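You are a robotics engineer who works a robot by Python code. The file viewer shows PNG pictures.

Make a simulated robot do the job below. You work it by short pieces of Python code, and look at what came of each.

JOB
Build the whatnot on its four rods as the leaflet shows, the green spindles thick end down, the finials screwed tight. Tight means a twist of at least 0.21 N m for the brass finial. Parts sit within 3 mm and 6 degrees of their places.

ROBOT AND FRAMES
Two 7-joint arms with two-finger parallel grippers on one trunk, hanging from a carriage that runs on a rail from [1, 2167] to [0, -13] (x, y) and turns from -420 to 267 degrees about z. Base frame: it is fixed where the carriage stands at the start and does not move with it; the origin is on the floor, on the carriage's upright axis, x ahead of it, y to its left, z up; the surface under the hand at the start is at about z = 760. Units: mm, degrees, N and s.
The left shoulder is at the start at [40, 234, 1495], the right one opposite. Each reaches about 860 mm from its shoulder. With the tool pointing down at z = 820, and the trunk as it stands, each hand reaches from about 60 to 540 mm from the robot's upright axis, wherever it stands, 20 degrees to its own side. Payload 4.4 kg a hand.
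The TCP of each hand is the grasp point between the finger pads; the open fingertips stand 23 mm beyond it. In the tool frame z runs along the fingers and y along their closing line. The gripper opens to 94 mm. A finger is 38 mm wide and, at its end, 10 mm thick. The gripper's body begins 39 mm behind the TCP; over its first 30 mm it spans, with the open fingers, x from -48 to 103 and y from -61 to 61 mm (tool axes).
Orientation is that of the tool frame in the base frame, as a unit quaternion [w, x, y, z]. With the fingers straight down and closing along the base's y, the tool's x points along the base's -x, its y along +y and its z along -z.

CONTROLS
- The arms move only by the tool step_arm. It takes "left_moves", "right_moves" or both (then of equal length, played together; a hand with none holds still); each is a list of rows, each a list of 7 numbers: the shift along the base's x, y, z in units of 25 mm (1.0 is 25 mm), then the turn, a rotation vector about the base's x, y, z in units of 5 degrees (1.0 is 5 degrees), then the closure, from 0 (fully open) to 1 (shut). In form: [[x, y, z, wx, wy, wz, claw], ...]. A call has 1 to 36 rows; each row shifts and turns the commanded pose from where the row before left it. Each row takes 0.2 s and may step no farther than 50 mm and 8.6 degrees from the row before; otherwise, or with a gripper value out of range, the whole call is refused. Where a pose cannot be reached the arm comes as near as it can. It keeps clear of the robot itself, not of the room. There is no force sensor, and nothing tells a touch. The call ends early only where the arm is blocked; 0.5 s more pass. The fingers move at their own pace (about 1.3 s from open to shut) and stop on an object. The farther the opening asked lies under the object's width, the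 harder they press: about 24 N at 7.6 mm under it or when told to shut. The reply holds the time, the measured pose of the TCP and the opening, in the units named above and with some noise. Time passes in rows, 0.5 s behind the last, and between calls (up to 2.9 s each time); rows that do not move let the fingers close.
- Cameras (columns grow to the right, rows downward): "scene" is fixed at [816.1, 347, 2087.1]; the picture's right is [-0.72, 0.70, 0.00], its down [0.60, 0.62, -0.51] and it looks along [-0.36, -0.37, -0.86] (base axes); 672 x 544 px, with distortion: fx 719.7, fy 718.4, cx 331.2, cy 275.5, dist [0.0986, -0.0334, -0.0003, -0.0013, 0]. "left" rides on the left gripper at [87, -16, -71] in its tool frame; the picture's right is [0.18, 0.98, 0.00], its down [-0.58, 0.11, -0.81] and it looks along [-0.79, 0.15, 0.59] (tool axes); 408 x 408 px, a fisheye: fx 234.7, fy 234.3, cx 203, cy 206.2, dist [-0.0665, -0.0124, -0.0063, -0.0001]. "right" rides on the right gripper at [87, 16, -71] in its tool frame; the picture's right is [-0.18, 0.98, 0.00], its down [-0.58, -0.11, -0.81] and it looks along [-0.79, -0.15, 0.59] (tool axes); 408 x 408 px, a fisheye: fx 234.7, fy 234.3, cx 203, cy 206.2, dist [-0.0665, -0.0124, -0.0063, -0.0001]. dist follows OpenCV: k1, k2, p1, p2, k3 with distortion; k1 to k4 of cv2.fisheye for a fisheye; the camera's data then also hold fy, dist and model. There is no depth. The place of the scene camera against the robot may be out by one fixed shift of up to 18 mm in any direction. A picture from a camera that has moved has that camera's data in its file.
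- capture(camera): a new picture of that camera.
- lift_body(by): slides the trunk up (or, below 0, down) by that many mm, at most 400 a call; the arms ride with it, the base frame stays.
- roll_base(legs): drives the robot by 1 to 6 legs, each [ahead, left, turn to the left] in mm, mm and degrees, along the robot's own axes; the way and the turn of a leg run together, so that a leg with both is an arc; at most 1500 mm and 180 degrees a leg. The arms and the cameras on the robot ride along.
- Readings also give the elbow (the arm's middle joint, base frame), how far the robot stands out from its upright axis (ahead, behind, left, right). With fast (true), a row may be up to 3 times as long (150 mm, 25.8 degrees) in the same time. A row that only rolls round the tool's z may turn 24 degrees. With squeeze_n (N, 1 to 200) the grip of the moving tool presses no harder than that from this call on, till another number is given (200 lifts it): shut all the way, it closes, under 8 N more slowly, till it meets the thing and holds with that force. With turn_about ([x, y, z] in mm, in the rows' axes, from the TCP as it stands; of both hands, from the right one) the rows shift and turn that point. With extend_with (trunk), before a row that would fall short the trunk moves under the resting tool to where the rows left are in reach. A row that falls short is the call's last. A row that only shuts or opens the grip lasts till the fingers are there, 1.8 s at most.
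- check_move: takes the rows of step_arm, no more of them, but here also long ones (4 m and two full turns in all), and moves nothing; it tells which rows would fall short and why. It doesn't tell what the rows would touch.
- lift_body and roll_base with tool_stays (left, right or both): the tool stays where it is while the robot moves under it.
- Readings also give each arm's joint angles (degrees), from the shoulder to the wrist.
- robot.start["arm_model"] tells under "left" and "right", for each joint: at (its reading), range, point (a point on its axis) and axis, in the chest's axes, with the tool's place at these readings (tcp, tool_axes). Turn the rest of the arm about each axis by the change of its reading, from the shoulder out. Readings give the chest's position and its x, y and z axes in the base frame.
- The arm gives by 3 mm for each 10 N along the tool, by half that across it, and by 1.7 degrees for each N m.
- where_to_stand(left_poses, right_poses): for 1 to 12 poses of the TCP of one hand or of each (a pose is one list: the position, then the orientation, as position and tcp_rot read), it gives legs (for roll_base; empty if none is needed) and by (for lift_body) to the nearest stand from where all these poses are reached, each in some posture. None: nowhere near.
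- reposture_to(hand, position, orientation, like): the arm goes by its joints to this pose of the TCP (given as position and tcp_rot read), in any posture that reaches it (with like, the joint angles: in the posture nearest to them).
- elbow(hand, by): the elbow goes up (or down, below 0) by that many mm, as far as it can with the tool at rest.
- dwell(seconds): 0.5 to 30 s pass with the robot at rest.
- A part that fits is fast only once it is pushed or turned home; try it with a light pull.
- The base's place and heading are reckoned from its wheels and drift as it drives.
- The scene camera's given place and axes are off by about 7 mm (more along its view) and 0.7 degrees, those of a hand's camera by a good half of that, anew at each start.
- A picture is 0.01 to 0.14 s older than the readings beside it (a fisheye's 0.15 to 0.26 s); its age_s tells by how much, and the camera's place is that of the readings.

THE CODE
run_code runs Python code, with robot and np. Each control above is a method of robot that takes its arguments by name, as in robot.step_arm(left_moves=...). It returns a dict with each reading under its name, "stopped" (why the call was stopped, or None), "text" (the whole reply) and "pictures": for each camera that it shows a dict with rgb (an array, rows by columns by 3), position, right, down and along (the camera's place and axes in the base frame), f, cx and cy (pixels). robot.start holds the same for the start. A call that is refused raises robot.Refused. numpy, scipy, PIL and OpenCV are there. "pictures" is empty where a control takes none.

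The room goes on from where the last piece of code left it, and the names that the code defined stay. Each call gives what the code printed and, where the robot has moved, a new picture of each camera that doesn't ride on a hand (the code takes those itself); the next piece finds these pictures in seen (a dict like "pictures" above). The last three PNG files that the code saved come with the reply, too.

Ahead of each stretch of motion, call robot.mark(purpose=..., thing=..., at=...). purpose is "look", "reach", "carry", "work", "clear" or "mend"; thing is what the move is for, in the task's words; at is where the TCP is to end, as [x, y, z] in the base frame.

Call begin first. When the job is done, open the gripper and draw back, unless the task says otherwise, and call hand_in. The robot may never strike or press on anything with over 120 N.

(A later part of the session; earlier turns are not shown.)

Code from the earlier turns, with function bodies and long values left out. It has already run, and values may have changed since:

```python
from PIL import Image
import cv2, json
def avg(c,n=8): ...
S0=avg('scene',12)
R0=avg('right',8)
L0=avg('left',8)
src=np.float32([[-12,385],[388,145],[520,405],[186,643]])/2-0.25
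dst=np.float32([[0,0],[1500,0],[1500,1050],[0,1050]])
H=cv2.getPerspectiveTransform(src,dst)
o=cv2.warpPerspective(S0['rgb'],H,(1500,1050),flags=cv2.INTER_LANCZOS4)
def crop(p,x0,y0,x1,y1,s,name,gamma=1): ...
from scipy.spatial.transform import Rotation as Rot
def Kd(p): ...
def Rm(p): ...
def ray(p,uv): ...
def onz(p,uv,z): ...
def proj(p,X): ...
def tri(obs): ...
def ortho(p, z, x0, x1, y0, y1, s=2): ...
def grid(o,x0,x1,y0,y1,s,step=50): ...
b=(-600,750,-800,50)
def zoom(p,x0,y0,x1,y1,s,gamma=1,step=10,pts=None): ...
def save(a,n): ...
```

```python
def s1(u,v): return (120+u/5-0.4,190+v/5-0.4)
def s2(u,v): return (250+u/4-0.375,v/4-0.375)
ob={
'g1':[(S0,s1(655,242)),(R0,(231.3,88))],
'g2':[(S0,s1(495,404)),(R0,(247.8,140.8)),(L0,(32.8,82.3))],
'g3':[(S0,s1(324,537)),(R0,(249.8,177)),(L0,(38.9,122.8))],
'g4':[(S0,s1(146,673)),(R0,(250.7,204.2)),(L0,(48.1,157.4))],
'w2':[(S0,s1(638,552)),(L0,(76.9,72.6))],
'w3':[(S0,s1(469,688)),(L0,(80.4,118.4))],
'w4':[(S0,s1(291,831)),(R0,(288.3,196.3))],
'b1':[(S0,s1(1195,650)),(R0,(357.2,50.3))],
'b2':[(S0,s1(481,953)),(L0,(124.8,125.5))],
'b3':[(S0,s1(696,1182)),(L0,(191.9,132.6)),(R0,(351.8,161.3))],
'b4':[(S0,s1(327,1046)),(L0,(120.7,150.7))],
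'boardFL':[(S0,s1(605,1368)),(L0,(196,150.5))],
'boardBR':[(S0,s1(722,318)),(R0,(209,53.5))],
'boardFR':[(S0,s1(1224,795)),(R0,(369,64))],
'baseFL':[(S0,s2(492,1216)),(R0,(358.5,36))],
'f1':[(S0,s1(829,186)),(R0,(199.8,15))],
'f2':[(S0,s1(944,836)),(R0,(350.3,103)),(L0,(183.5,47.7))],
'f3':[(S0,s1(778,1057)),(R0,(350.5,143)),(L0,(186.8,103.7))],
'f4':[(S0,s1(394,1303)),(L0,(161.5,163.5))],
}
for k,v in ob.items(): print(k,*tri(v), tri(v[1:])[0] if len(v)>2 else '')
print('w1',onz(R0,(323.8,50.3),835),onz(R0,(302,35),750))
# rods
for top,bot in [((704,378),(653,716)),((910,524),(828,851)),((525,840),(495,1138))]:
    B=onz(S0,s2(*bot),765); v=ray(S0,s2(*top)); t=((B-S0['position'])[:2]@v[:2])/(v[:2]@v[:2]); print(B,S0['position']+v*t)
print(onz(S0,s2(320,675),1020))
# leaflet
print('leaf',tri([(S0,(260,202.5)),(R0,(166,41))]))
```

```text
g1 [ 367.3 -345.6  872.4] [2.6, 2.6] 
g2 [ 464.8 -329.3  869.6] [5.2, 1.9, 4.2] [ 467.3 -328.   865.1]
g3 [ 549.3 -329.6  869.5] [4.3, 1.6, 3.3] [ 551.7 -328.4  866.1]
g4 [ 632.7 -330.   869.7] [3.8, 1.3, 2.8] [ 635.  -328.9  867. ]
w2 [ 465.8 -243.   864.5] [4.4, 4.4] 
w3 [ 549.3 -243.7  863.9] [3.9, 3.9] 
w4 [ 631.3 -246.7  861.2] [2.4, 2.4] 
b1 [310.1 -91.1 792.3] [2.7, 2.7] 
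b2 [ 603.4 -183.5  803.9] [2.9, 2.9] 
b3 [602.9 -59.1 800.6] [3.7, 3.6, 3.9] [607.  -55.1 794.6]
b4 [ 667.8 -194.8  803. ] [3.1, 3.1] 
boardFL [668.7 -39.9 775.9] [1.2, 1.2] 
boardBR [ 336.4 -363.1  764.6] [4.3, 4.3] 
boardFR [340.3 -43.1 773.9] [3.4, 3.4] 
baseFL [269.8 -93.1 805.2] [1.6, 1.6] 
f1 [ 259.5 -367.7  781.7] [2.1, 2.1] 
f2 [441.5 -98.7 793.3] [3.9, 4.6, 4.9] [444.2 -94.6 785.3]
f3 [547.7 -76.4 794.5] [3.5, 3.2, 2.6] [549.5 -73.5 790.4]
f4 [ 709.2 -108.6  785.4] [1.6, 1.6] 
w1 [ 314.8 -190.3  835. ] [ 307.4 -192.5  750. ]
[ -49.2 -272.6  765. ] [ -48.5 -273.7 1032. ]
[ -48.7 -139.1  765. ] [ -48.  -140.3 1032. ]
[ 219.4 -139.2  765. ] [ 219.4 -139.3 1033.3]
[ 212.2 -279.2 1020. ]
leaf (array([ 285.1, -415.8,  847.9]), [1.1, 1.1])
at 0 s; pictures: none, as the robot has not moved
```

```python
from scipy.optimize import least_squares
AM=robot.start['arm_model']
def fk(h,q,chest=(np.zeros(3),np.eye(3))):
    m=AM[h]; R=np.eye(3); t=np.zeros(3); pts=[]; axs=[]
    for i in range(7):
        p=np.array(m['point'][i]); a=np.array(m['axis'][i]); a=a/np.linalg.norm(a)
        pts.append(R@p+t); axs.append(R@a)
        Ri=Rot.from_rotvec(a*np.radians(q[i]-m['at'][i])).as_matrix()
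        t=R@(p-Ri@p)+t; R=R@Ri
    T=R@np.array(m['tcp'])+t; O=R@np.array(m['tool_axes']).T
    c,C=chest
    return C@T+c, C@O, np.array(pts)@C.T+c, np.array(axs)@C.T
def chest_of(y,head,z,x=0): return (np.array([x,y,z],float),Rot.from_euler('z',head,degrees=True).as_matrix())
def quat(R):
    q=Rot.from_matrix(R).as_quat(); return [float(q[3]),float(q[0]),float(q[1]),float(q[2])]
def q2R(q): return Rot.from_quat([q[1],q[2],q[3],q[0]]).as_matrix()
def ori(az,pitch,roll=0):
    # tool z points to azimuth az (deg from +x), pitched down; camera (tool x) on the upper/far side; roll about tool z
    a=np.radians(az);p=np.radians(pitch)
    z=np.array([np.cos(a)*np.cos(p),np.sin(a)*np.cos(p),-np.sin(p)]); x=np.array([np.cos(a)*np.sin(p),np.sin(a)*np.sin(p),np.cos(p)])
    return np.c_[x,np.cross(z,x),z]@Rot.from_euler('z',roll,degrees=True).as_matrix()
for h in ['left','right']:
    T,O,pts,ax=fk(h,[0]*7); print(h,T,'\n',O,'\n',pts,'\n',ax)
r=robot.check_move(right_moves=[[-8,8,0,0,0,0,0]]); print(r)
r=robot.where_to_stand(left_poses=[[633,-330,860]+quat(ori(-40,25)),[-49,-273,870]+quat(ori(-130,25))],right_poses=[[-350,-60,800]+quat(ori(-90,0,90))]); print(r)
```

```text
left [  40.1  234.3 -862. ] 
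 [[-1. -0. -0.]
 [-0.  1. -0.]
 [ 0. -0. -1.]] 
 [[  40.   161.4    0. ]
 [  40.   234.3    0. ]
 [  40.   234.3 -112.4]
 [  71.3  234.3 -374.5]
 [  40.1  234.3 -478.6]
 [  40.1  234.2 -700. ]
 [  40.1  234.2 -755. ]] 
 [[ 0. -1.  0.]
 [ 1.  0. -0.]
 [-0.  0.  1.]
 [ 0. -1.  0.]
 [ 0.  0.  1.]
 [ 0. -1.  0.]
 [ 0.  0.  1.]]
right [  40.  -234.4 -862. ] 
 [[-1.  0.  0.]
 [ 0.  1.  0.]
 [-0.  0. -1.]] 
 [[  40.  -161.4    0. ]
 [  40.  -234.4    0. ]
 [  40.  -234.4 -112.3]
 [  71.3 -234.4 -374.5]
 [  40.1 -234.4 -478.6]
 [  40.1 -234.4 -700. ]
 [  40.  -234.4 -755. ]] 
 [[ 0. -1.  0.]
 [-1.  0. -0.]
 [ 0. -0. -1.]
 [-0. -1. -0.]
 [ 0.  0. -1.]
 [-0. -1. -0.]
 [ 0.  0. -1.]]
{'stopped': None, 'text': 'right hand would fall short: row 1 (row 1: joint 4 at its end (1 is at the shoulder); short by 72.0 mm and 0.0 degrees; the last pose is in reach with the trunk moved by 50.0 mm; with extend_with the robot looks for a place from which the rows are in reach)', 'right hand would fall short': 'row 1 (row 1: joint 4 at its end (1 is at the shoulder); short by 72.0 mm and 0.0 degrees; the last pose is in reach with the trunk moved by 50.0 mm; with extend_with the robot looks for a place from which the rows are in reach)', 'pictures': {}}
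{'stopped': None, 'text': 'legs: [[0.0, 74.7, 0.0], [0.0, 0.0, -60.0]]\nby: -300.0', 'legs': [[0.0, 74.7, 0.0], [0.0, 0.0, -60.0]], 'by': -300.0, 'pictures': {}}
at 0 s; pictures: scene
```

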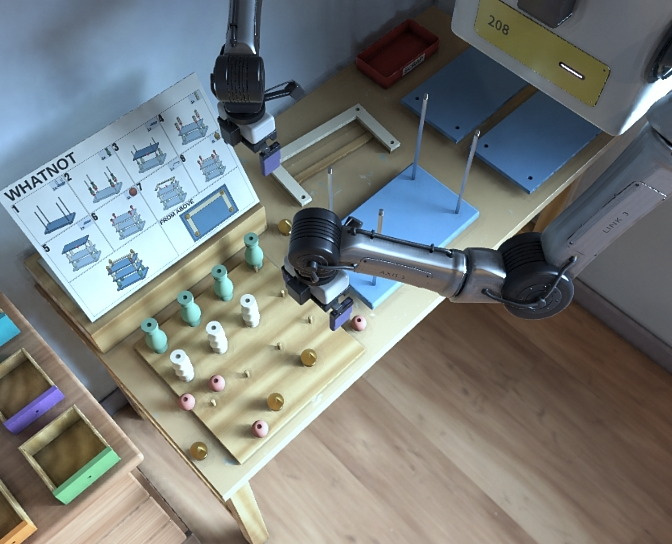

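```python
O0=np.diag([-1.,1,-1]); LIM=np.array(AM['left']['range'])
def Ry(a): return Rot.from_euler('y',a,degrees=True).as_matrix()
def ik_all(h,T,O,chest,n=73):
    s=1 if h=='left' else -1
    c,C=chest; T=C.T@(np.array(T,float)-c); O=C.T@O
    S=np.array([40,s*234.3,0]); W=T-162*O[:,2]; d=W-S; L=np.linalg.norm(d)
    a=np.array([31.2,0,-374.5]); b=np.array([-31.2,0,-325.5]); la,lb=np.linalg.norm(a),np.linalg.norm(b)
    cs=(L*L-la*la-lb*lb)/(2*la*lb)
    if abs(cs)>1: return None
    q4=np.degrees(np.arccos(cs)+np.arctan2(31.2,374.5)+np.arctan2(31.2,325.5))
    v=a+Ry(-q4)@b
    R0_=Rot.align_vectors([d/L],[v/L])[0]
    R3=Rot.from_rotvec(np.outer(np.linspace(-np.pi,np.pi,n)[:-1],d/L))*R0_
    e=R3.as_euler('YXZ',degrees=True)
    E=R3.apply(a)+S
    Rw=(R3*Rot.from_euler('y',-q4,degrees=True)).inv()*Rot.from_matrix(O@O0.T)
    w=Rw.as_euler('ZYZ',degrees=True)
    wrap=lambda x:(x+180)%360-180
    out=[];Es=[]
    for alt in (0,1):
        ee=e if not alt else np.c_[wrap(e[:,0]+180),wrap(180-e[:,1]),wrap(e[:,2]+180)]
        for fl in (0,1):
            ww=w if not fl else np.c_[wrap(w[:,0]+180),-w[:,1],wrap(w[:,2]+180)]
            out.append(np.c_[-ee[:,0],s*ee[:,1],s*ee[:,2],np.full(len(e),q4),s*ww[:,0],-ww[:,1],s*ww[:,2]]); Es.append(E)
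    Q=np.vstack(out); E=np.vstack(Es)@C.T+c
    m=np.minimum(Q-LIM[:,0],LIM[:,1]-Q).min(1)
    return Q,E,m
ch0=chest_of(0,0,1494.5)
Q,E,m=ik_all('right',robot.start['right_position'],q2R(robot.start['right_tcp_rot']),ch0,721)
i=np.argmin(np.abs(Q-AM['right']['at']).max(1)); print(Q[i],E[i])
def best(h,T,O,ch):
    r=ik_all(h,T,O,ch,37)
    if r is None: return -99,None,None
    Q,E,m=r; m=np.where(E[:,0]<-490,-50,m); i=np.argmax(m); return m[i],Q[i],E[i]
Lp={'g1':([367,-345,862],ori(-100,33)),'g4':([633,-330,862],ori(-65,33)),
'FLt':([219,-139,1140],ori(-125,33)),'FLb':([219,-139,880],ori(-125,33)),
'BRt':([-49,-273,1140],ori(-125,33)),'BRb':([-49,-273,880],ori(-125,33)),
'FRt':([-49,-139,1140],ori(-125,33)),'BLt':([219,-273,1140],ori(-125,33))}
Rp={'s1':([-350,-60,800],ori(-90,0,90)),'s2':([-350,-280,800],ori(-90,0,90)),'st':([85,-125,1070],ori(-90,0,90)),'sb':([85,-125,890],ori(-90,0,90))}
import warnings; warnings.filterwarnings('ignore')
res=[]
for y0 in (100,150,200,250,300):
  for hd in (-50,-60,-70,-80,-90,-100):
    for zc in (1250,1300,1350,1400,1450):
        ch=chest_of(y0,hd,zc)
        ml=[best('left',*v,ch)[0] for v in Lp.values()]; mr=[best('right',*v,ch)[0] for v in Rp.values()]
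        res.append((min(ml+mr),y0,hd,zc,np.round(ml),np.round(mr)))
res.sort(key=lambda r:-r[0])
for r in res[:15]: print(r)
```

```text
[  4.2  67.5 -36.6 121.6  53.4 -77.4  43.9] [  76.6 -573.3 1336.5]
(np.float64(10.185192691620415), 300, -80, 1250, array([55., 38., 10., 30., 33., 30., 21., 37.]), array([30., 64., 23., 32.]))
(np.float64(10.036128042429596), 250, -70, 1300, array([49., 20., 10., 36., 24., 21., 20., 36.]), array([23., 55., 19., 33.]))
(np.float64(8.714883914768706), 250, -70, 1250, array([46., 40.,  9., 29., 24., 23., 19., 35.]), array([18., 44., 14., 33.]))
(np.float64(8.671526441927938), 200, -60, 1300, array([43., 23.,  9., 35., 17., 17., 17., 34.]), array([14., 38., 14., 32.]))
(np.float64(7.327813617130403), 200, -60, 1250, array([47., 41.,  7., 28., 17., 18., 16., 33.]), array([ 9., 29.,  8., 31.]))
(np.float64(7.323956907378971), 150, -50, 1300, array([37., 22.,  7., 34., 10., 14., 13., 32.]), array([ 9., 24., 11., 28.]))
(np.float64(5.566571454343062), 250, -80, 1350, array([58., 25.,  6., 39., 35., 29., 17., 30.]), array([42., 60., 29., 30.]))
(np.float64(4.938532027332627), 150, -50, 1250, array([40., 41.,  6., 27., 10., 15., 11., 31.]), array([ 7., 20.,  5., 28.]))
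(np.float64(4.270435125291101), 300, -90, 1300, array([67., 40.,  4., 32., 38., 39., 15., 29.]), array([53., 58., 26., 27.]))
(np.float64(4.269100845121557), 200, -70, 1350, array([52., 29.,  4., 38., 27., 24., 15., 28.]), array([30., 51., 24., 30.]))
(np.float64(3.688896545200123), 250, -90, 1400, array([59., 14.,  4., 43., 35., 36., 15., 26.]), array([52., 27., 28., 22.]))
(np.float64(3.1036504682818133), 150, -60, 1350, array([47., 29.,  3., 37., 20., 20., 12., 27.]), array([19., 38., 21., 28.]))
(np.float64(2.842770736060885), 300, -90, 1250, array([59., 52.,  3., 24., 37., 41., 14., 28.]), array([42., 66., 23., 28.]))
(np.float64(2.6357628427866757), 250, -80, 1300, array([55., 44.,  3., 30., 35., 32., 14., 27.]), array([31., 65., 24., 30.]))
(np.float64(2.3111388280577216), 200, -80, 1400, array([59., 25.,  2., 42., 34., 30., 14., 24.]), array([40., 50., 29., 27.]))
at 0 s; pictures: none, as the robot has not moved
```

```python
for y0,hd,zc in [(300,-80,1300),(300,-85,1300),(330,-85,1270),(350,-90,1250),(300,-90,1330)]:
    ch=chest_of(y0,hd,zc); print(y0,hd,zc)
    for nm,T in [('FL',[219,-139,1140]),('FR',[-49,-139,1140]),('BL',[219,-273,1140]),('BR',[-49,-273,1140]),('BRb',[-49,-273,880]),('g4',[633,-330,862])]:
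        print('  ',nm,[int(best('left',T,ori(az,33),ch)[0]) for az in (-50,-65,-80,-95,-110,-125,-140)])
    for nm,T in [('FL',[219,-139,1050]),('FR',[-49,-139,1050]),('BL',[219,-273,1050]),('BR',[-49,-273,1050]),('f4',[709,-108,790]),('b4',[668,-195,790]),('f1',[260,-368,785])]:
        print('   down',nm,[int(best('left',T,ori(az,90),ch)[0]) for az in (90,135,180)],[int(best('right',T,ori(az,90),ch)[0]) for az in (90,135,180)])
# right elbow options at the present pose
Q,E,m=ik_all('right',robot.start['right_position'],q2R(robot.start['right_tcp_rot']),ch0,37)
for q,e,mm in zip(Q,E,m):
    if mm>0: print(q,e,round(mm))
```

```text
300 -80 1300
   FL [14, 9, 6, 6, 7, 11, 16]
   FR [4, 8, 14, 21, 22, 21, 23]
   BL [25, 31, 32, 31, 33, 37, 44]
   BR [6, 13, 19, 24, 29, 33, 35]
   BRb [-1, 7, 14, 20, 24, 27, 27]
   g4 [-99, -99, -99, -99, -99, -99, -99]
   down FL [32, 32, 32] [19, 19, 19]
   down FR [22, 22, 22] [24, 24, 24]
   down BL [40, 40, 40] [12, 12, 12]
   down BR [12, 12, 12] [37, 37, 37]
   down f4 [-99, -99, -99] [-99, -99, -99]
   down b4 [-99, -99, -99] [-99, -99, -99]
   down f1 [-99, -99, -99] [-99, -99, -99]
300 -85 1300
   FL [11, 6, 3, 2, 4, 7, 13]
   FR [8, 10, 17, 22, 19, 18, 19]
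   BL [20, 27, 28, 27, 29, 33, 39]
   BR [10, 17, 23, 30, 35, 39, 41]
   BRb [5, 13, 20, 25, 30, 33, 34]
   g4 [31, 31, 20, -99, -99, -99, -99]
   down FL [28, 28, 28] [13, 13, 13]
   down FR [28, 28, 28] [28, 28, 28]
   down BL [36, 36, 36] [3, 3, 3]
   down BR [20, 20, 20] [40, 40, 40]
   down f4 [-99, -99, -99] [-99, -99, -99]
   down b4 [-99, -99, -99] [-99, -99, -99]
   down f1 [-99, -99, -99] [-99, -99, -99]
330 -85 1270
   FL [15, 10, 7, 6, 8, 12, 17]
   FR [9, 12, 19, 26, 23, 22, 24]
   BL [23, 30, 33, 33, 34, 39, 45]
   BR [11, 16, 24, 29, 34, 38, 40]
   BRb [4, 12, 19, 24, 29, 32, 32]
   g4 [23, 23, -99, -99, -99, -99, -99]
   down FL [33, 33, 33] [12, 12, 12]
   down FR [27, 27, 27] [33, 33, 33]
   down BL [37, 37, 37] [-99, -99, -99]
   down BR [17, 17, 17] [37, 37, 37]
   down f4 [-99, -99, -99] [-99, -99, -99]
   down b4 [-99, -99, -99] [-99, -99, -99]
   down f1 [-99, -99, -99] [-99, -99, -99]
350 -90 1250
   FL [15, 10, 7, 6, 8, 11, 17]
   FR [12, 17, 24, 25, 22, 21, 23]
   BL [24, 31, 33, 32, 34, 38, 45]
   BR [14, 21, 28, 34, 39, 43, 43]
   BRb [10, 18, 24, 30, 34, 38, 38]
   g4 [31, 31, 22, -99, -99, -99, -99]
   down FL [33, 33, 33] [5, 5, 5]
   down FR [31, 31, 31] [36, 36, 36]
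   down BL [34, 34, 34] [-99, -99, -99]
   down BR [22, 22, 22] [35, 35, 35]
   down f4 [19, 19, 19] [-99, -99, -99]
   down b4 [-99, -99, -99] [-99, -99, -99]
   down f1 [-99, -99, -99] [-99, -99, -99]
300 -90 1330
   FL [8, 4, 1, 0, 2, 5, 11]
   FR [8, 13, 16, 21, 17, 16, 17]
   BL [20, 26, 25, 24, 26, 30, 36]
   BR [14, 19, 26, 33, 39, 39, 42]
   BRb [10, 17, 24, 29, 34, 37, 39]
   g4 [29, 28, 13, -99, -99, -99, -99]
   down FL [26, 26, 26] [7, 7, 7]
   down FR [33, 33, 33] [34, 34, 34]
   down BL [40, 40, 40] [-99, -99, -99]
   down BR [27, 27, 27] [39, 39, 39]
   down f4 [-99, -99, -99] [-99, -99, -99]
   down b4 [-99, -99, -99] [-99, -99, -99]
   down f1 [-99, -99, -99] [-99, -99, -99]
[  92.5   67.7 -143.   121.6   58.3  -48.1   65.7] [ 200.5 -573.6 1476.7] 4
[  74.3   73.2 -120.   121.6   58.2  -56.    59.6] [ 165.1 -584.9 1443. ] 22
[ 45.   75.  -86.  121.6  57.1 -63.7  53.9] [ 131.1 -588.1 1406.4] 22
[ 17.6  72.2 -53.9 121.6  55.3 -71.4  48.4] [  99.5 -583.1 1367.9] 22
[  1.8  66.2 -33.2 121.6  52.8 -78.9  42.8] [  71.2 -570.1 1328.6] 22
[ -6.2  58.9 -20.3 121.6  49.7 -86.   37. ] [  47.2 -549.4 1289.8] 22
[-10.1  51.1 -11.4 121.6  45.8 -92.9  30.8] [  28.1 -521.7 1252.7] 22
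[-11.7  43.   -4.4 121.6  41.2 -99.2  24.1] [  14.5 -487.9 1218.4] 16
[ -12.    34.8    1.6  121.6   35.7 -104.9   16.7] [   6.9 -448.9 1187.8] 10
[ -11.3   26.7    7.   121.6   29.4 -109.9    8.6] [   5.4 -406.  1162. ] 5
[  -9.8   18.7   12.2  121.6   22.1 -113.9   -0.3] [  10.1 -360.5 1141.8] 1
[   8.4  -17.5   42.2  121.6  -20.5 -114.6  -50.8] [ 115.8 -141.8 1138.2] 0
[  83.8  -22.   131.6  121.6  -58.   -57.6 -111.5] [ 391.8 -115.9 1435.5] 1
[  89.8  -16.1  139.4  121.6  -58.4  -49.8 -117.5] [ 405.3 -149.8 1469.8] 7
[  94.9   -9.6  146.3  121.6  -57.5  -42.  -124.3] [ 413.  -188.7 1500.4] 1
[  92.5   67.7 -143.   121.6 -121.7   48.1 -114.3] [ 200.5 -573.6 1476.7] 4
[  74.3   73.2 -120.   121.6 -121.8   56.  -120.4] [ 165.1 -584.9 1443. ] 22
[  45.    75.   -86.   121.6 -122.9   63.7 -126.1] [ 131.1 -588.1 1406.4] 22
[  17.6   72.2  -53.9  121.6 -124.7   71.4 -131.6] [  99.5 -583.1 1367.9] 22
[   1.8   66.2  -33.2  121.6 -127.2   78.9 -137.2] [  71.2 -570.1 1328.6] 22
[  -6.2   58.9  -20.3  121.6 -130.3   86.  -143. ] [  47.2 -549.4 1289.8] 22
[ -10.1   51.1  -11.4  121.6 -134.2   92.9 -149.2] [  28.1 -521.7 1252.7] 22
[ -11.7   43.    -4.4  121.6 -138.8   99.2 -155.9] [  14.5 -487.9 1218.4] 16
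[ -12.    34.8    1.6  121.6 -144.3  104.9 -163.3] [   6.9 -448.9 1187.8] 9
[ -11.3   26.7    7.   121.6 -150.6  109.9 -171.4] [   5.4 -406.  1162. ] 1
[  8.4 -17.5  42.2 121.6 159.5 114.6 129.2] [ 115.8 -141.8 1138.2] 0
[ 83.8 -22.  131.6 121.6 122.   57.6  68.5] [ 391.8 -115.9 1435.5] 1
[ 89.8 -16.1 139.4 121.6 121.6  49.8  62.5] [ 405.3 -149.8 1469.8] 7
[ 94.9  -9.6 146.3 121.6 122.5  42.   55.7] [ 413.  -188.7 1500.4] 1
at 0 s; pictures: none, as the robot has not moved
```

```python
for T,az,pt in [([364,-298,1255],60,60),([380,-310,1240],50,55),([380,-330,1230],45,55)]:
    Q,E,m=ik_all('right',T,ori(az,pt,180),ch0,37); print(T)
    for q,e,mm in zip(Q,E,m):
        if mm>5 and abs(q[6])<130: print('  ',q,e,round(mm),round(np.hypot(*e[:2])))
print(ori(0,90),ori(0,90,180))
```

```text
[364, -298, 1255]
   [  88.4   83.3 -108.8  135.    79.6  -46.1   -8.6] [ 113.  -602.7 1482.4] 9 613
   [ 25.8  80.7 -41.6 135.   78.6 -55.6 -11. ] [  96.3 -600.5 1431.6] 9 608
   [  6.8  73.1 -18.  135.   77.2 -65.1 -13.3] [  83.5 -589.8 1380.8] 9 596
   [  1.5  64.7  -7.9 135.   75.5 -74.5 -15.8] [  75.1 -571.  1331.3] 9 576
   [  0.   56.1  -1.6 135.   73.5 -83.8 -18.4] [  71.3 -544.6 1284.9] 9 549
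   [  0.3  47.5   3.3 135.   71.  -93.  -21.3] [  72.3 -511.5 1242.9] 9 517
   [   1.4   38.9    7.6  135.    68.1 -102.1  -24.7] [  77.9 -472.7 1206.5] 9 479
   [-39.3 136.6  -5.4 135.  -33.1  -3.5 118.7] [ 235.  -493.7 1684. ] 9 547
   [-38.6 128.   -0.9 135.   68.4  -8.2  14.4] [ 207.9 -529.7 1655. ] 9 569
   [-39.1 119.4   4.6 135.   78.1 -17.5   1.9] [ 181.4 -559.4 1619.3] 9 588
   [-42.1 110.9  12.5 135.   80.1 -27.1  -2.9] [ 156.2 -581.9 1577.7] 9 602
   [-52.2 102.7  27.3 135.   80.2 -36.6  -6.1] [ 133.2 -596.5 1531.6] 9 611
   [-39.3 136.6  -5.4 135.  146.9   3.5 -61.3] [ 235.  -493.7 1684. ] 9 547
[380, -310, 1240]
   [  81.8   84.4 -106.1  133.1   71.   -38.1    2.2] [ 104.7 -604.1 1476.5] 11 613
   [ 15.1  80.9 -34.7 133.1  71.6 -47.2  -2.3] [  84.7 -601.3 1427.3] 11 607
   [ -0.6  73.1 -14.1 133.1  71.3 -56.3  -6.2] [  69.  -590.3 1377.8] 11 594
   [ -4.6  64.6  -5.2 133.1  70.3 -65.4  -9.8] [  57.9 -571.4 1329.5] 11 574
   [ -5.3  56.1   0.6 133.1  68.8 -74.4 -13.4] [  51.8 -545.2 1283.7] 11 548
   [ -4.6  47.5   5.2 133.1  66.8 -83.4 -17.1] [  50.8 -512.4 1242. ] 11 515
   [ -3.1  39.    9.3 133.1  64.2 -92.1 -21.1] [  55.  -474.  1205.5] 11 477
   [  -1.1   30.6   13.3  133.1   60.9 -100.6  -25.6] [  64.4 -431.3 1175.4] 11 436
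   [   1.5   22.4   17.4  133.1   56.9 -108.9  -30.7] [  78.5 -385.5 1152.6] 6 393
   [108.4 -16.9 134.7 133.1 113.4  83.8  12. ] [ 393.1 -146.9 1588.9] 6 420
   [114.3 -10.5 141.2 133.1 111.3  74.9   8.2] [ 388.8 -185.3 1625.4] 6 431
   [-41.8 126.9  -2.3 133.1  -1.7  -8.3  89.1] [ 212.5 -534.5 1640.6] 11 575
   [-41.9 118.3   3.  133.1  46.3 -12.3  37.7] [ 182.9 -563.1 1607.1] 11 592
   [-44.3 109.8  10.4 133.1  62.8 -20.3  17.7] [ 154.5 -584.7 1567.7] 11 605
   [-53.9 101.7  24.8 133.1  68.7 -29.1   8.2] [ 128.2 -598.4 1523.7] 11 612
   [-42.8 135.4  -6.7 133.1 132.2  12.7 -41.4] [ 242.3 -499.7 1667.3] 11 555
[380, -330, 1230]
   [  83.6   86.3 -110.   132.    67.5  -36.2    6.4] [  92.1 -606.1 1477.9] 12 613
   [  1.7  81.8 -23.1 132.   68.8 -45.1   0.9] [  70.6 -603.2 1429.7] 12 607
   [ -8.9  73.5  -7.6 132.   68.9 -54.   -3.6] [  53.6 -592.3 1380.9] 12 595
   [-10.6  65.   -0.7 132.   68.2 -62.9  -7.7] [  41.5 -573.6 1332.9] 12 575
   [-10.1  56.5   4.1 132.   66.9 -71.8 -11.7] [  34.8 -547.8 1287.3] 12 549
   [ -8.6  48.    8.1 132.   65.  -80.6 -15.7] [  33.6 -515.6 1245.4] 12 517
   [ -6.5  39.6  11.9 132.   62.5 -89.2 -20. ] [  38.  -478.  1208.5] 12 480
   [ -4.   31.3  15.7 132.   59.4 -97.6 -24.6] [  47.8 -436.2 1177.7] 12 439
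   [  -1.1   23.2   19.6  132.    55.5 -105.6  -29.9] [  62.7 -391.5 1153.9] 9 396
   [105.7 -14.7 133.2 132.  116.1  84.8  14. ] [ 400.  -161.  1573.7] 8 431
   [111.7  -8.5 139.7 132.  114.   76.2   9.9] [ 395.6 -198.6 1610.6] 7 443
   [-41.6 126.   -5.3 132.  -12.6 -10.3 101.6] [ 207.7 -539.1 1636.6] 12 578
   [-40.7 117.4  -0.8 132.   33.7 -12.2  51.6] [ 176.  -566.9 1604.6] 12 594
   [-41.6 108.9   5.2 132.   55.5 -19.1  26.1] [ 145.6 -587.6 1566.7] 12 605
   [-47.9 100.5  16.6 132.   63.9 -27.4  13.9] [ 117.3 -600.9 1524.1] 12 612
   [-43.3 134.4  -9.2 132.  132.9  15.3 -40.2] [ 239.7 -505.3 1661.6] 12 559
   [ -40.7  117.4   -0.8  132.  -146.3   12.2 -128.4] [ 176.  -566.9 1604.6] 12 594
[[ 1.  0.  0.]
 [ 0. -1.  0.]
 [ 0.  0. -1.]] [[-1. -0.  0.]
 [-0.  1.  0.]
 [-0. -0. -1.]]
at 0 s; pictures: none, as the robot has not moved
```

```python
def rd(r,keys=('left_position','left_tcp_rot','left_gripper_width','left_joint angles','left_elbow','right_position','right_tcp_rot','right_gripper_width','right_joint angles','right_elbow','robot x, y, heading','chest position','stands out','stopped','time_s')):
    global ST
    ST=r
    print('; '.join(f'{k}={r.get(k)}' for k in keys))
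robot.mark(purpose='reach',thing='working stand in front of the whatnot base',at=[380,-330,1230])
r=robot.reposture_to(hand='right',position=[380,-330,1230],orientation=quat(ori(45,55,180)),like=[-4,31.3,15.7,132,59.4,-97.6,-24.6]); rd(r)
print(r['text'])
R1=avg('right',6)
save(zoom(R1,0,0,408,408,3,step=20),'r.png')
c=robot.capture(camera='right'); print(c.keys())
```

```text
left_position=[443.3, -66.2, 1077.7]; left_tcp_rot=[0.0, 0.0, 1.0, 0.0]; left_gripper_width=94.0; left_joint angles=[27.3, -6.2, -46.4, 83.7, 16.1, -106.6, 49.4]; left_elbow=[226.9, 171.8, 1176.1]; right_position=[380.4, -331.1, 1229.9]; right_tcp_rot=[0.277, -0.365, 0.881, 0.117]; right_gripper_width=94.3; right_joint angles=[-7.6, 43.6, 10.3, 132.0, 64.0, -85.1, -17.9]; right_elbow=[37.7, -495.9, 1229.2]; robot x, y, heading=[1.4, -0.1, 0.1]; chest position=[0.2, -0.1, 1494.0]; stands out=[498.0, 94.0, 297.0, 578.0]; stopped=None; time_s=2.0
time_s: 2.0
left_position: [443.3, -66.2, 1077.7]
left_tcp_rot: [0.0, 0.0, 1.0, 0.0]
left_gripper_width: 94.0
left_joint angles: [27.3, -6.2, -46.4, 83.7, 16.1, -106.6, 49.4]
left_elbow: [226.9, 171.8, 1176.1]
right_position: [380.4, -331.1, 1229.9]
right_tcp_rot: [0.277, -0.365, 0.881, 0.117]
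right_gripper_width: 94.3
right_joint angles: [-7.6, 43.6, 10.3, 132.0, 64.0, -85.1, -17.9]
right_elbow: [37.7, -495.9, 1229.2]
trunk travel left (down, up): [-632.0, 138.0]
robot x, y, heading: [1.4, -0.1, 0.1]
stands out: [498.0, 94.0, 297.0, 578.0]
chest position: [0.2, -0.1, 1494.0]
chest axes: [[1.0, 0.0, 0.0], [0.0, 1.0, 0.0], [0.0, 0.0, 1.0]]
dict_keys(['stopped', 'text', 'taken', 'pictures'])
at 2 s; pictures: scene, r.png
```

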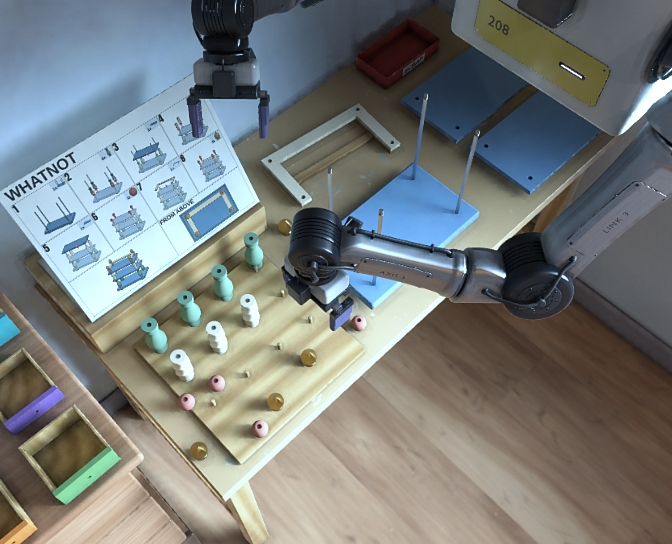

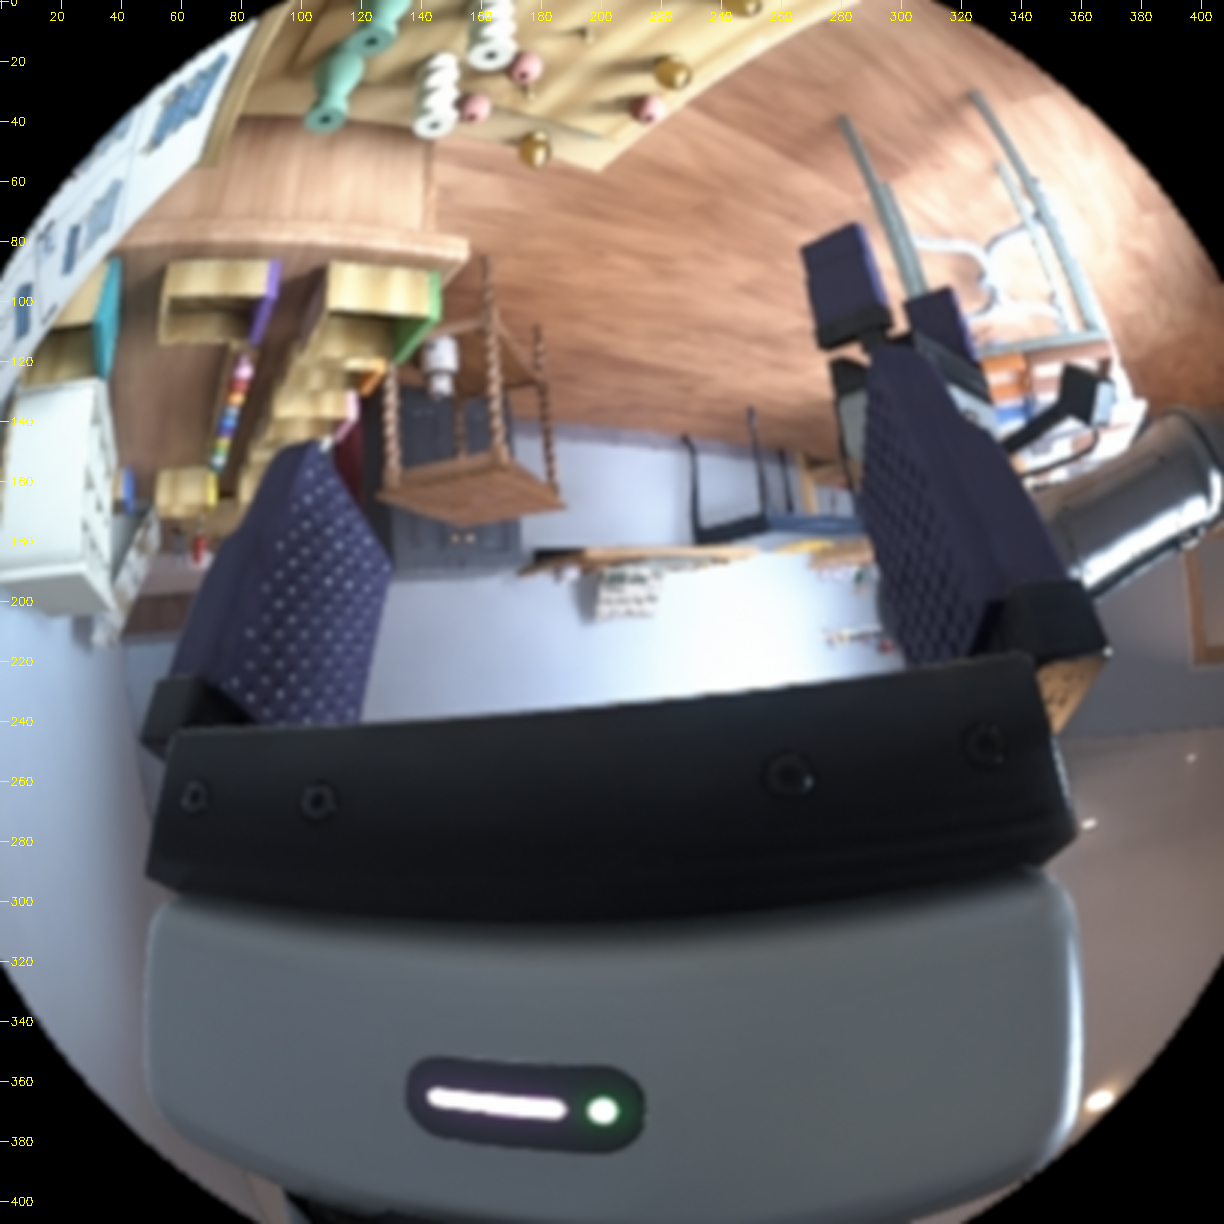

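```python
r=robot.elbow(hand='right',by=-60); rd(r,('right_elbow','right_joint angles','stands out','stopped'))
assert r['stands out'][3]<530
r=robot.roll_base(legs=[[0,0,-80.1],[-246.2,43.4,0]],tool_stays='left'); rd(r); print(r['text'][:300])
R2=avg('right',6); L2=avg('left',6); S2=avg('scene',8)
save(zoom(R2,0,0,408,408,3,step=20),'r.png')
save(zoom(S2,250,0,672,340,3,0.7,step=20),'s.png')
```

```text
right_elbow=[53.3, -421.0, 1168.3]; right_joint angles=[-3.1, 28.2, 17.3, 131.9, 58.3, -100.5, -26.5]; stands out=[498.0, 94.0, 298.0, 491.0]; stopped=None
left_position=[444.8, -63.7, 1077.5]; left_tcp_rot=[0.001, -0.001, 1.0, -0.001]; left_gripper_width=94.0; left_joint angles=[2.7, 21.9, 3.7, 108.3, 23.1, -110.9, 81.7]; left_elbow=[385.9, 243.8, 1150.9]; right_position=[-244.4, -189.1, 1229.1]; right_tcp_rot=[0.289, 0.272, 0.914, -0.083]; right_gripper_width=94.3; right_joint angles=[-3.1, 28.3, 17.1, 131.9, 58.1, -100.5, -26.4]; right_elbow=[-401.8, 115.2, 1171.0]; robot x, y, heading=[3.6, 251.8, -77.9]; chest position=[-0.4, 251.0, 1495.1]; stands out=[466.0, 94.0, 441.0, 493.0]; stopped=None; time_s=19.7
time_s: 19.7
left_position: [444.8, -63.7, 1077.5]
left_tcp_rot: [0.001, -0.001, 1.0, -0.001]
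left_gripper_width: 94.0
left_joint angles: [2.7, 21.9, 3.7, 108.3, 23.1, -110.9, 81.7]
left_elbow: [385.9, 243.8, 1150.9]
right_position: [-244.4, -189.1, 1229.1]
right_tcp_rot: [0.289, 0.272, 0.914, -0.08
at 20 s; pictures: scene, r.png, s.png
```

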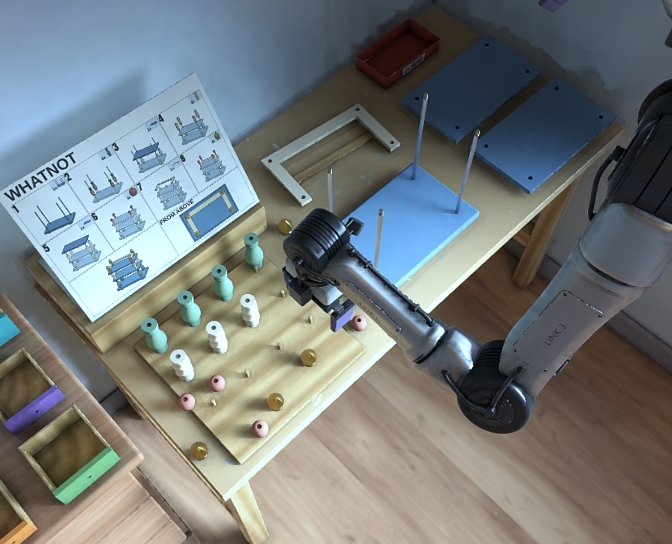

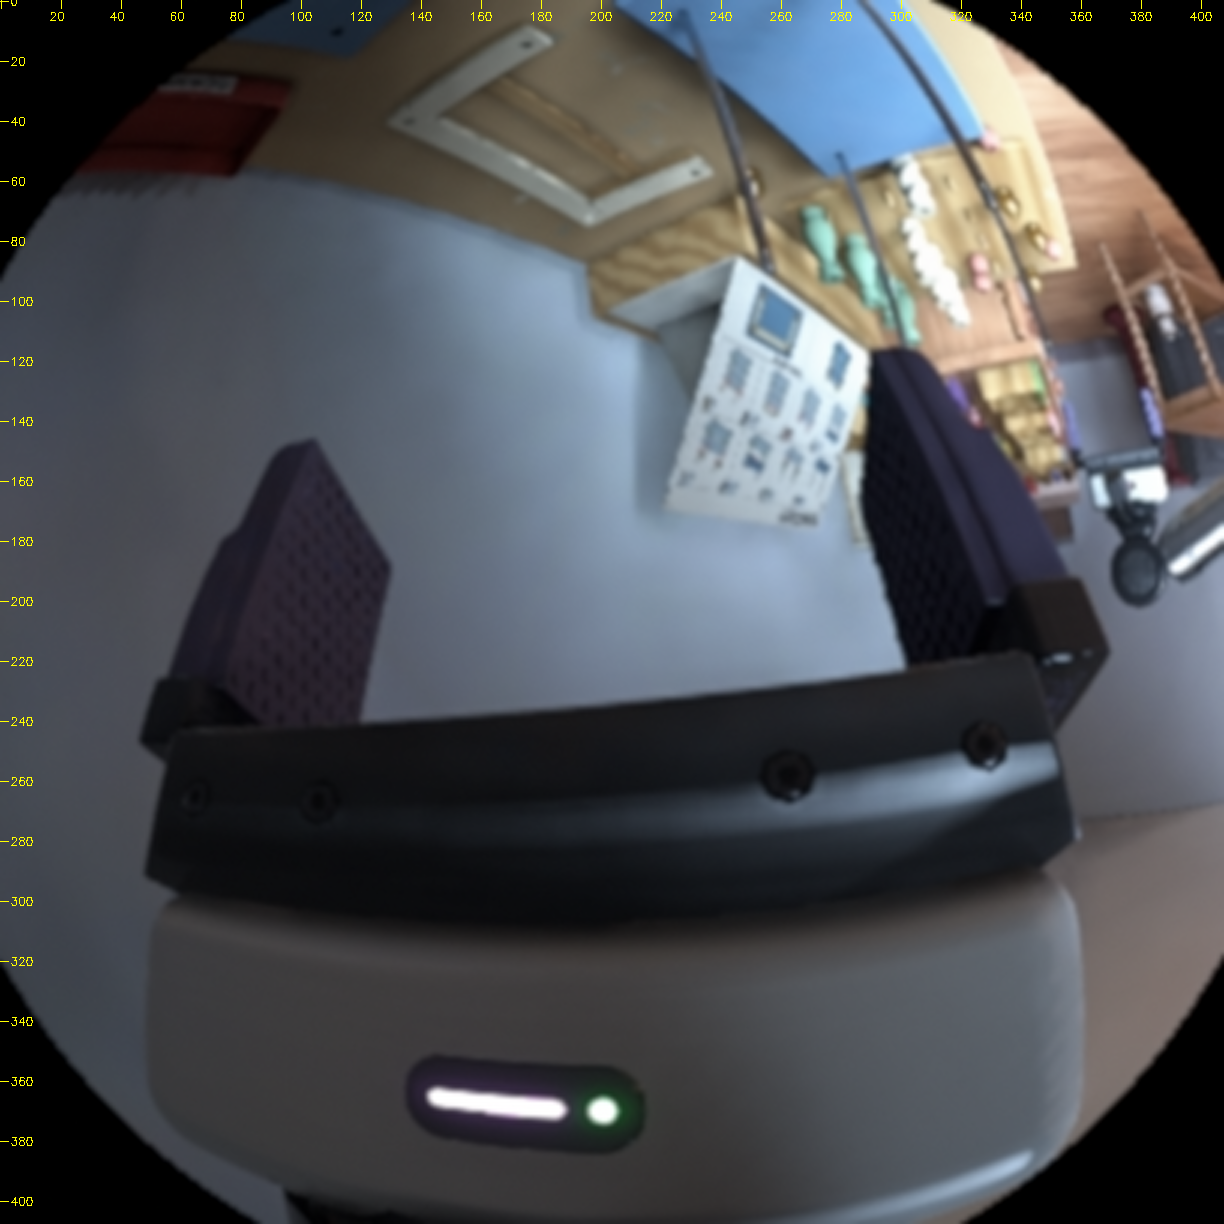

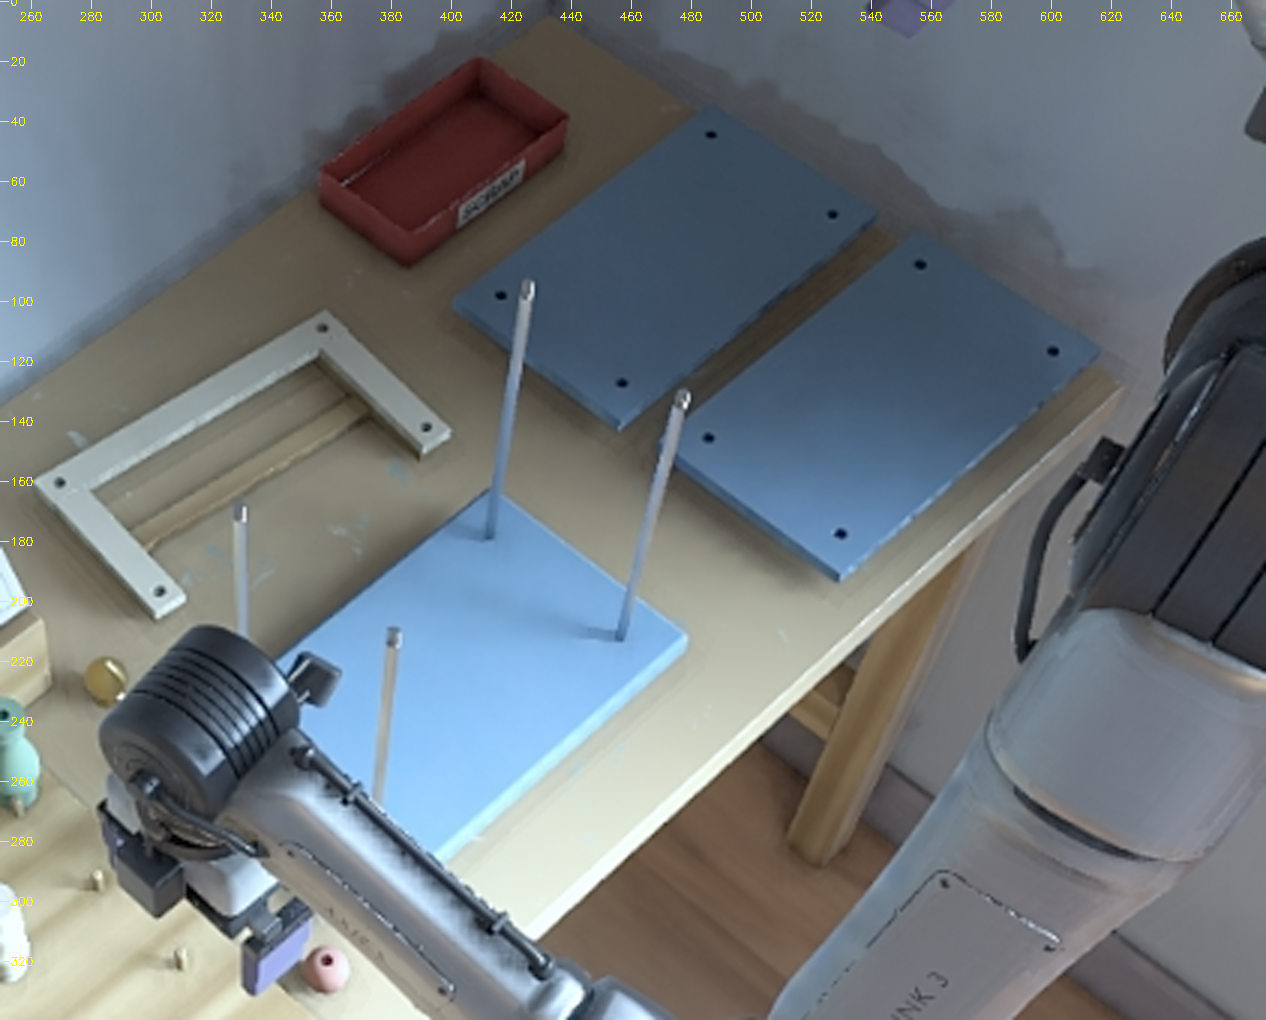

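```python
def avg(c,n=8):
    ps=[robot.capture(camera=c)['pictures'][c] for i in range(n)]
    p=dict(ps[-1]); p['rgb']=np.mean([q['rgb'].astype(np.float32) for q in ps],0)
    p['position']=np.mean([q['position'] for q in ps],0)
    M=np.mean([Rm(q) for q in ps],0); U,_,Vt=np.linalg.svd(M); M=U@Vt
    p['right'],p['down'],p['along']=M; p['cam']=c
    p['sd']=(np.std([q['position'] for q in ps],0),np.degrees(np.std([q['along'] for q in ps],0)))
    return p
R2=avg('right',10); L2=avg('left',10)
np.set_printoptions(precision=2,suppress=True,linewidth=160)
print(R2['sd'],L2['sd'])
print(robot.capture(camera='left')['text'])
def gray(p): return np.asarray(p['rgb'],np.float32).mean(2)
def dark(p,uv,r=4):
    g=gray(p); u,v=uv
    for it in range(3):
        y,x=np.mgrid[int(round(v))-r-2:int(round(v))+r+3,int(round(u))-r-2:int(round(u))+r+3]
        ok=(y>=0)&(x>=0)&(y<g.shape[0])&(x<g.shape[1]); y=y[ok];x=x[ok]
        d=np.hypot(x-u,y-v); a=g[y,x]; bg=np.median(a[(d>r-1)&(d<=r+0.7)]); mn=a[d<=r].min()
        w=np.clip(bg-0.25*(bg-mn)-a,0,None)*(d<=r); u=(w*x).sum()/w.sum(); v=(w*y).sum()/w.sum()
    return np.array([u,v])
SH={'sB_bl':(416.5,98),'sB_fl':(457,127),'sB_br':(486.5,44.5),'sB_fr':(527,71),'sF_bl':(486,145.5),'sF_fl':(529.7,177.5),'sF_br':(556.3,88),'sF_fr':(600.5,116.7),
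 'ga_bl':(269.5,160.5),'ga_fl':(303,196.7),'ga_br':(357,109),'ga_fr':(391.7,142)}
SH={k:dark(S2,v,3) for k,v in SH.items()}
for k,v in SH.items(): print(k,v,onz(S2,v,780))
save(zoom(R2,90,0,370,180,5,0.7),'r.png')
save(zoom(S2,390,20,640,230,6,0.6),'s.png')
```

```text
(array([0., 0., 0.]), array([0., 0., 0.])) (array([0., 0., 0.]), array([0., 0., 0.]))
taken
sB_bl [416.53  98.07] [-229.33 -428.72  780.  ]
sB_fl [456.93 127.22] [-228.5  -297.33  780.  ]
sB_br [486.56  44.49] [-493.57 -428.41  780.  ]
sB_fr [527.09  71.07] [-492.1  -296.42  780.  ]
sF_bl [485.74 145.5 ] [-233.51 -212.76  780.  ]
sF_fl [529.83 177.48] [-231.26  -81.74  780.  ]
sF_br [556.34  87.81] [-497.22 -210.4   780.  ]
sF_fr [600.59 116.68] [-494.74  -79.09  780.  ]
ga_bl [269.6  160.44] [ 160.42 -534.    780.  ]
ga_fl [302.96 196.74] [ 176.36 -403.42  780.  ]
ga_br [357.19 108.98] [ -99.77 -505.35  780.  ]
ga_fr [391.77 142.03] [ -84.1  -374.51  780.  ]
at 20 s; pictures: r.png, s.png
```

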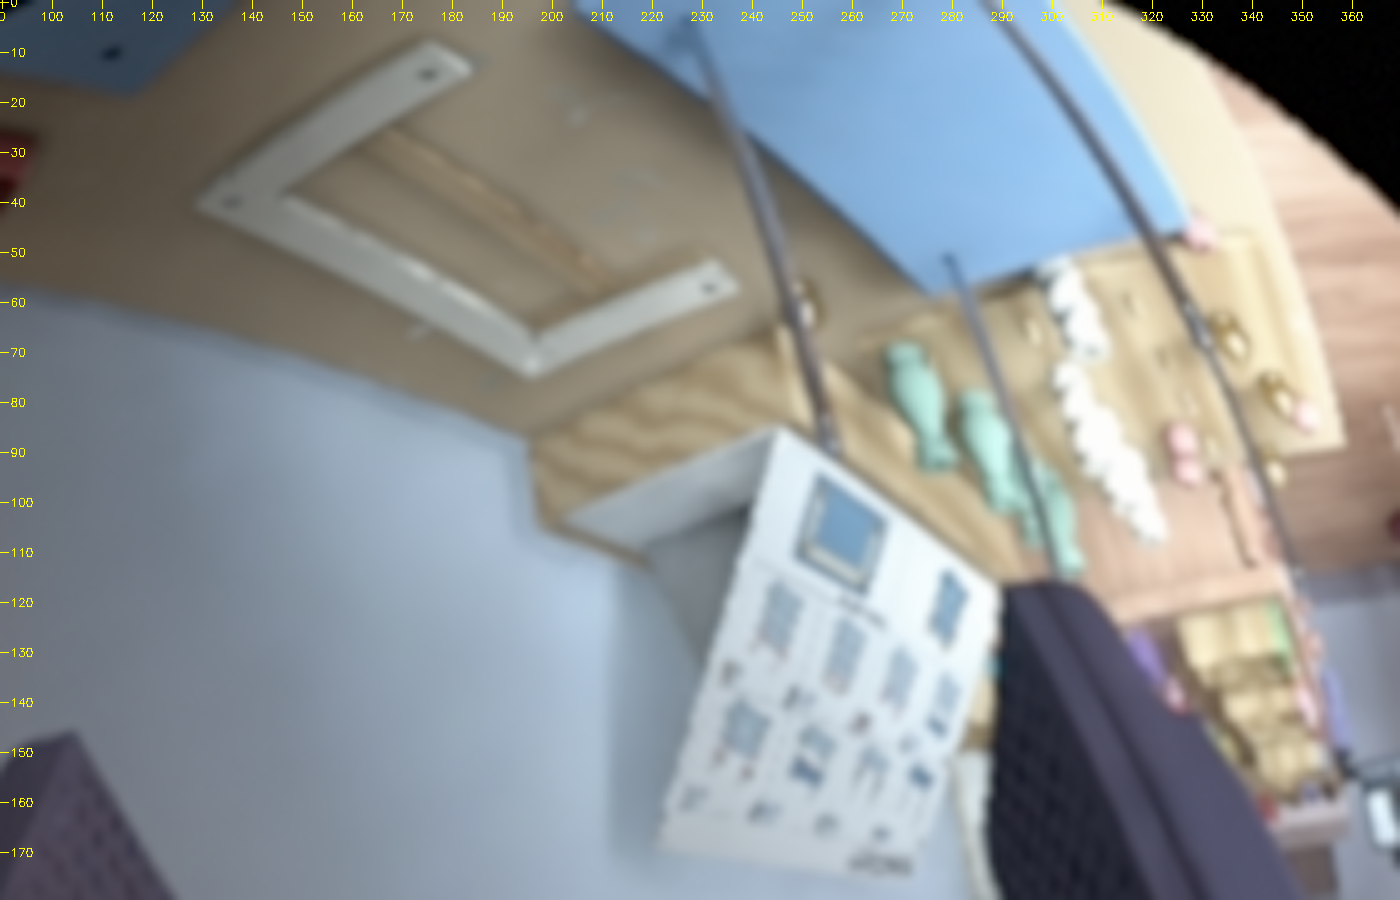

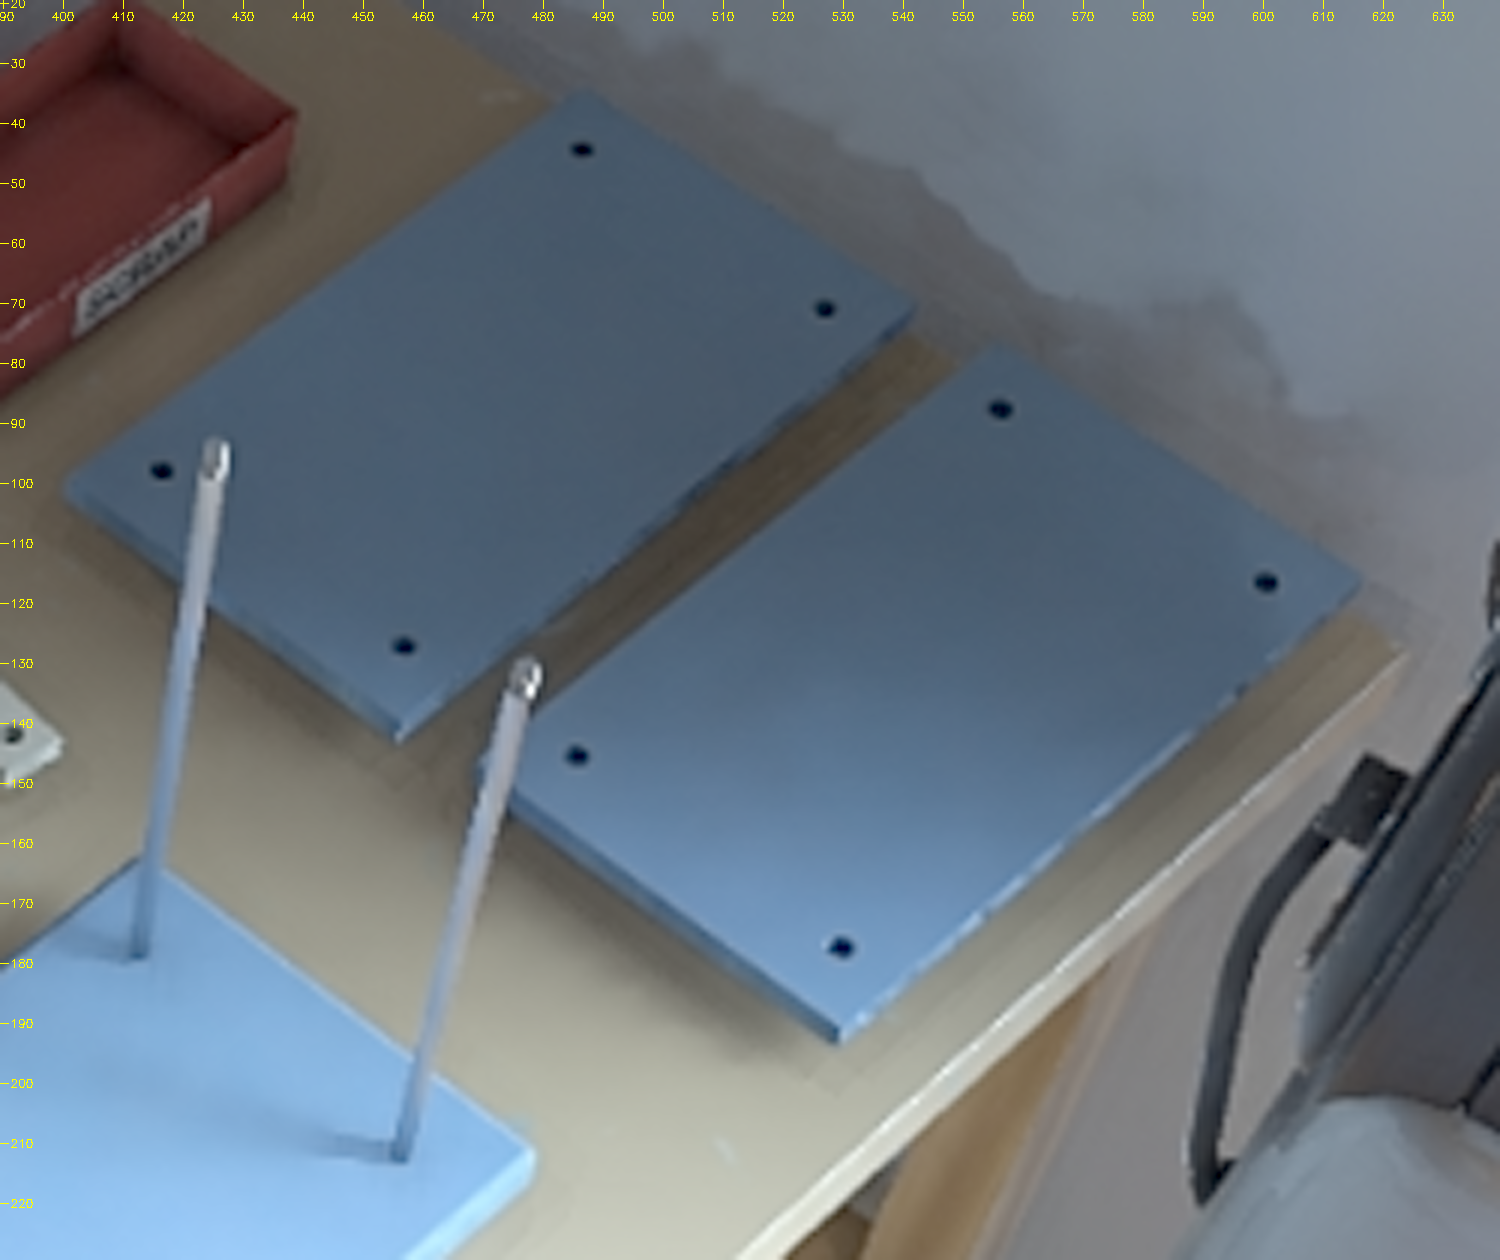

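```python
ob2={'sB_bl':[(S2,SH['sB_bl']),(R2,dark(R2,(112,10.2),3))],
'ga_fr':[(S2,SH['ga_fr']),(R2,dark(R2,(175.3,14.5),3))],
'ga_br':[(S2,SH['ga_br']),(R2,dark(R2,(136,40),3))],
'ga_fl':[(S2,SH['ga_fl']),(R2,dark(R2,(231.5,57.2),3))],
'BRbot':[(S2,(412.7,178.7)),(R2,(226.5,4.5))],
'BRtop':[(S2,(425.5,93.5)),(R2,(255.8,90))],
'FRtop':[(S2,(477,130.5)),(R2,(330.5,69))],
'FLtop':[(S2,(381,210)),(R2,(349,115))],
'g1':[(S0,s1(655,242)),(R2,(277.3,93))],
'leafBR':[(S0,(260,202.5)),(R2,(245.5,85.3))],
'leafTR':[(S0,(194,72.3)),(R2,(221.5,170))],
'tabFL':[(S0,(224,499)),(R2,(358.3,88.6))],
}
for k,v in ob2.items(): print(k,*tri(v))
print(np.abs(robot.capture(camera='right')['pictures']['right']['rgb'].astype(int)-R2['rgb']).mean())
```

```text
sB_bl [-217.69 -415.08  790.79] [6.2, 6.2]
ga_fr [ -75.46 -362.2   789.7 ] [6.1, 6.1]
ga_br [ -91.2  -493.6   788.03] [5.5, 5.5]
ga_fl [ 185.53 -390.06  797.  ] [3.1, 3.1]
BRbot [ -25.6  -251.73  799.57] [4.4, 4.4]
BRtop [ -23.12 -251.34 1060.72] [5.8, 5.8]
FRtop [ -23.25 -120.56 1061.8 ] [5.9, 5.9]
FLtop [ 230.99 -121.82 1051.84] [7.5, 7.5]
g1 [ 367.91 -344.59  867.83] [5.2, 5.2]
leafBR [ 284.42 -416.47  843.23] [2.7, 2.7]
leafTR [ 287.89 -564.56 1107.26] [3.6, 3.6]
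tabFL [729.   -16.32 754.51] [2.7, 2.7]
7.785360397764362
at 20 s; pictures: none, as the robot has not moved
```

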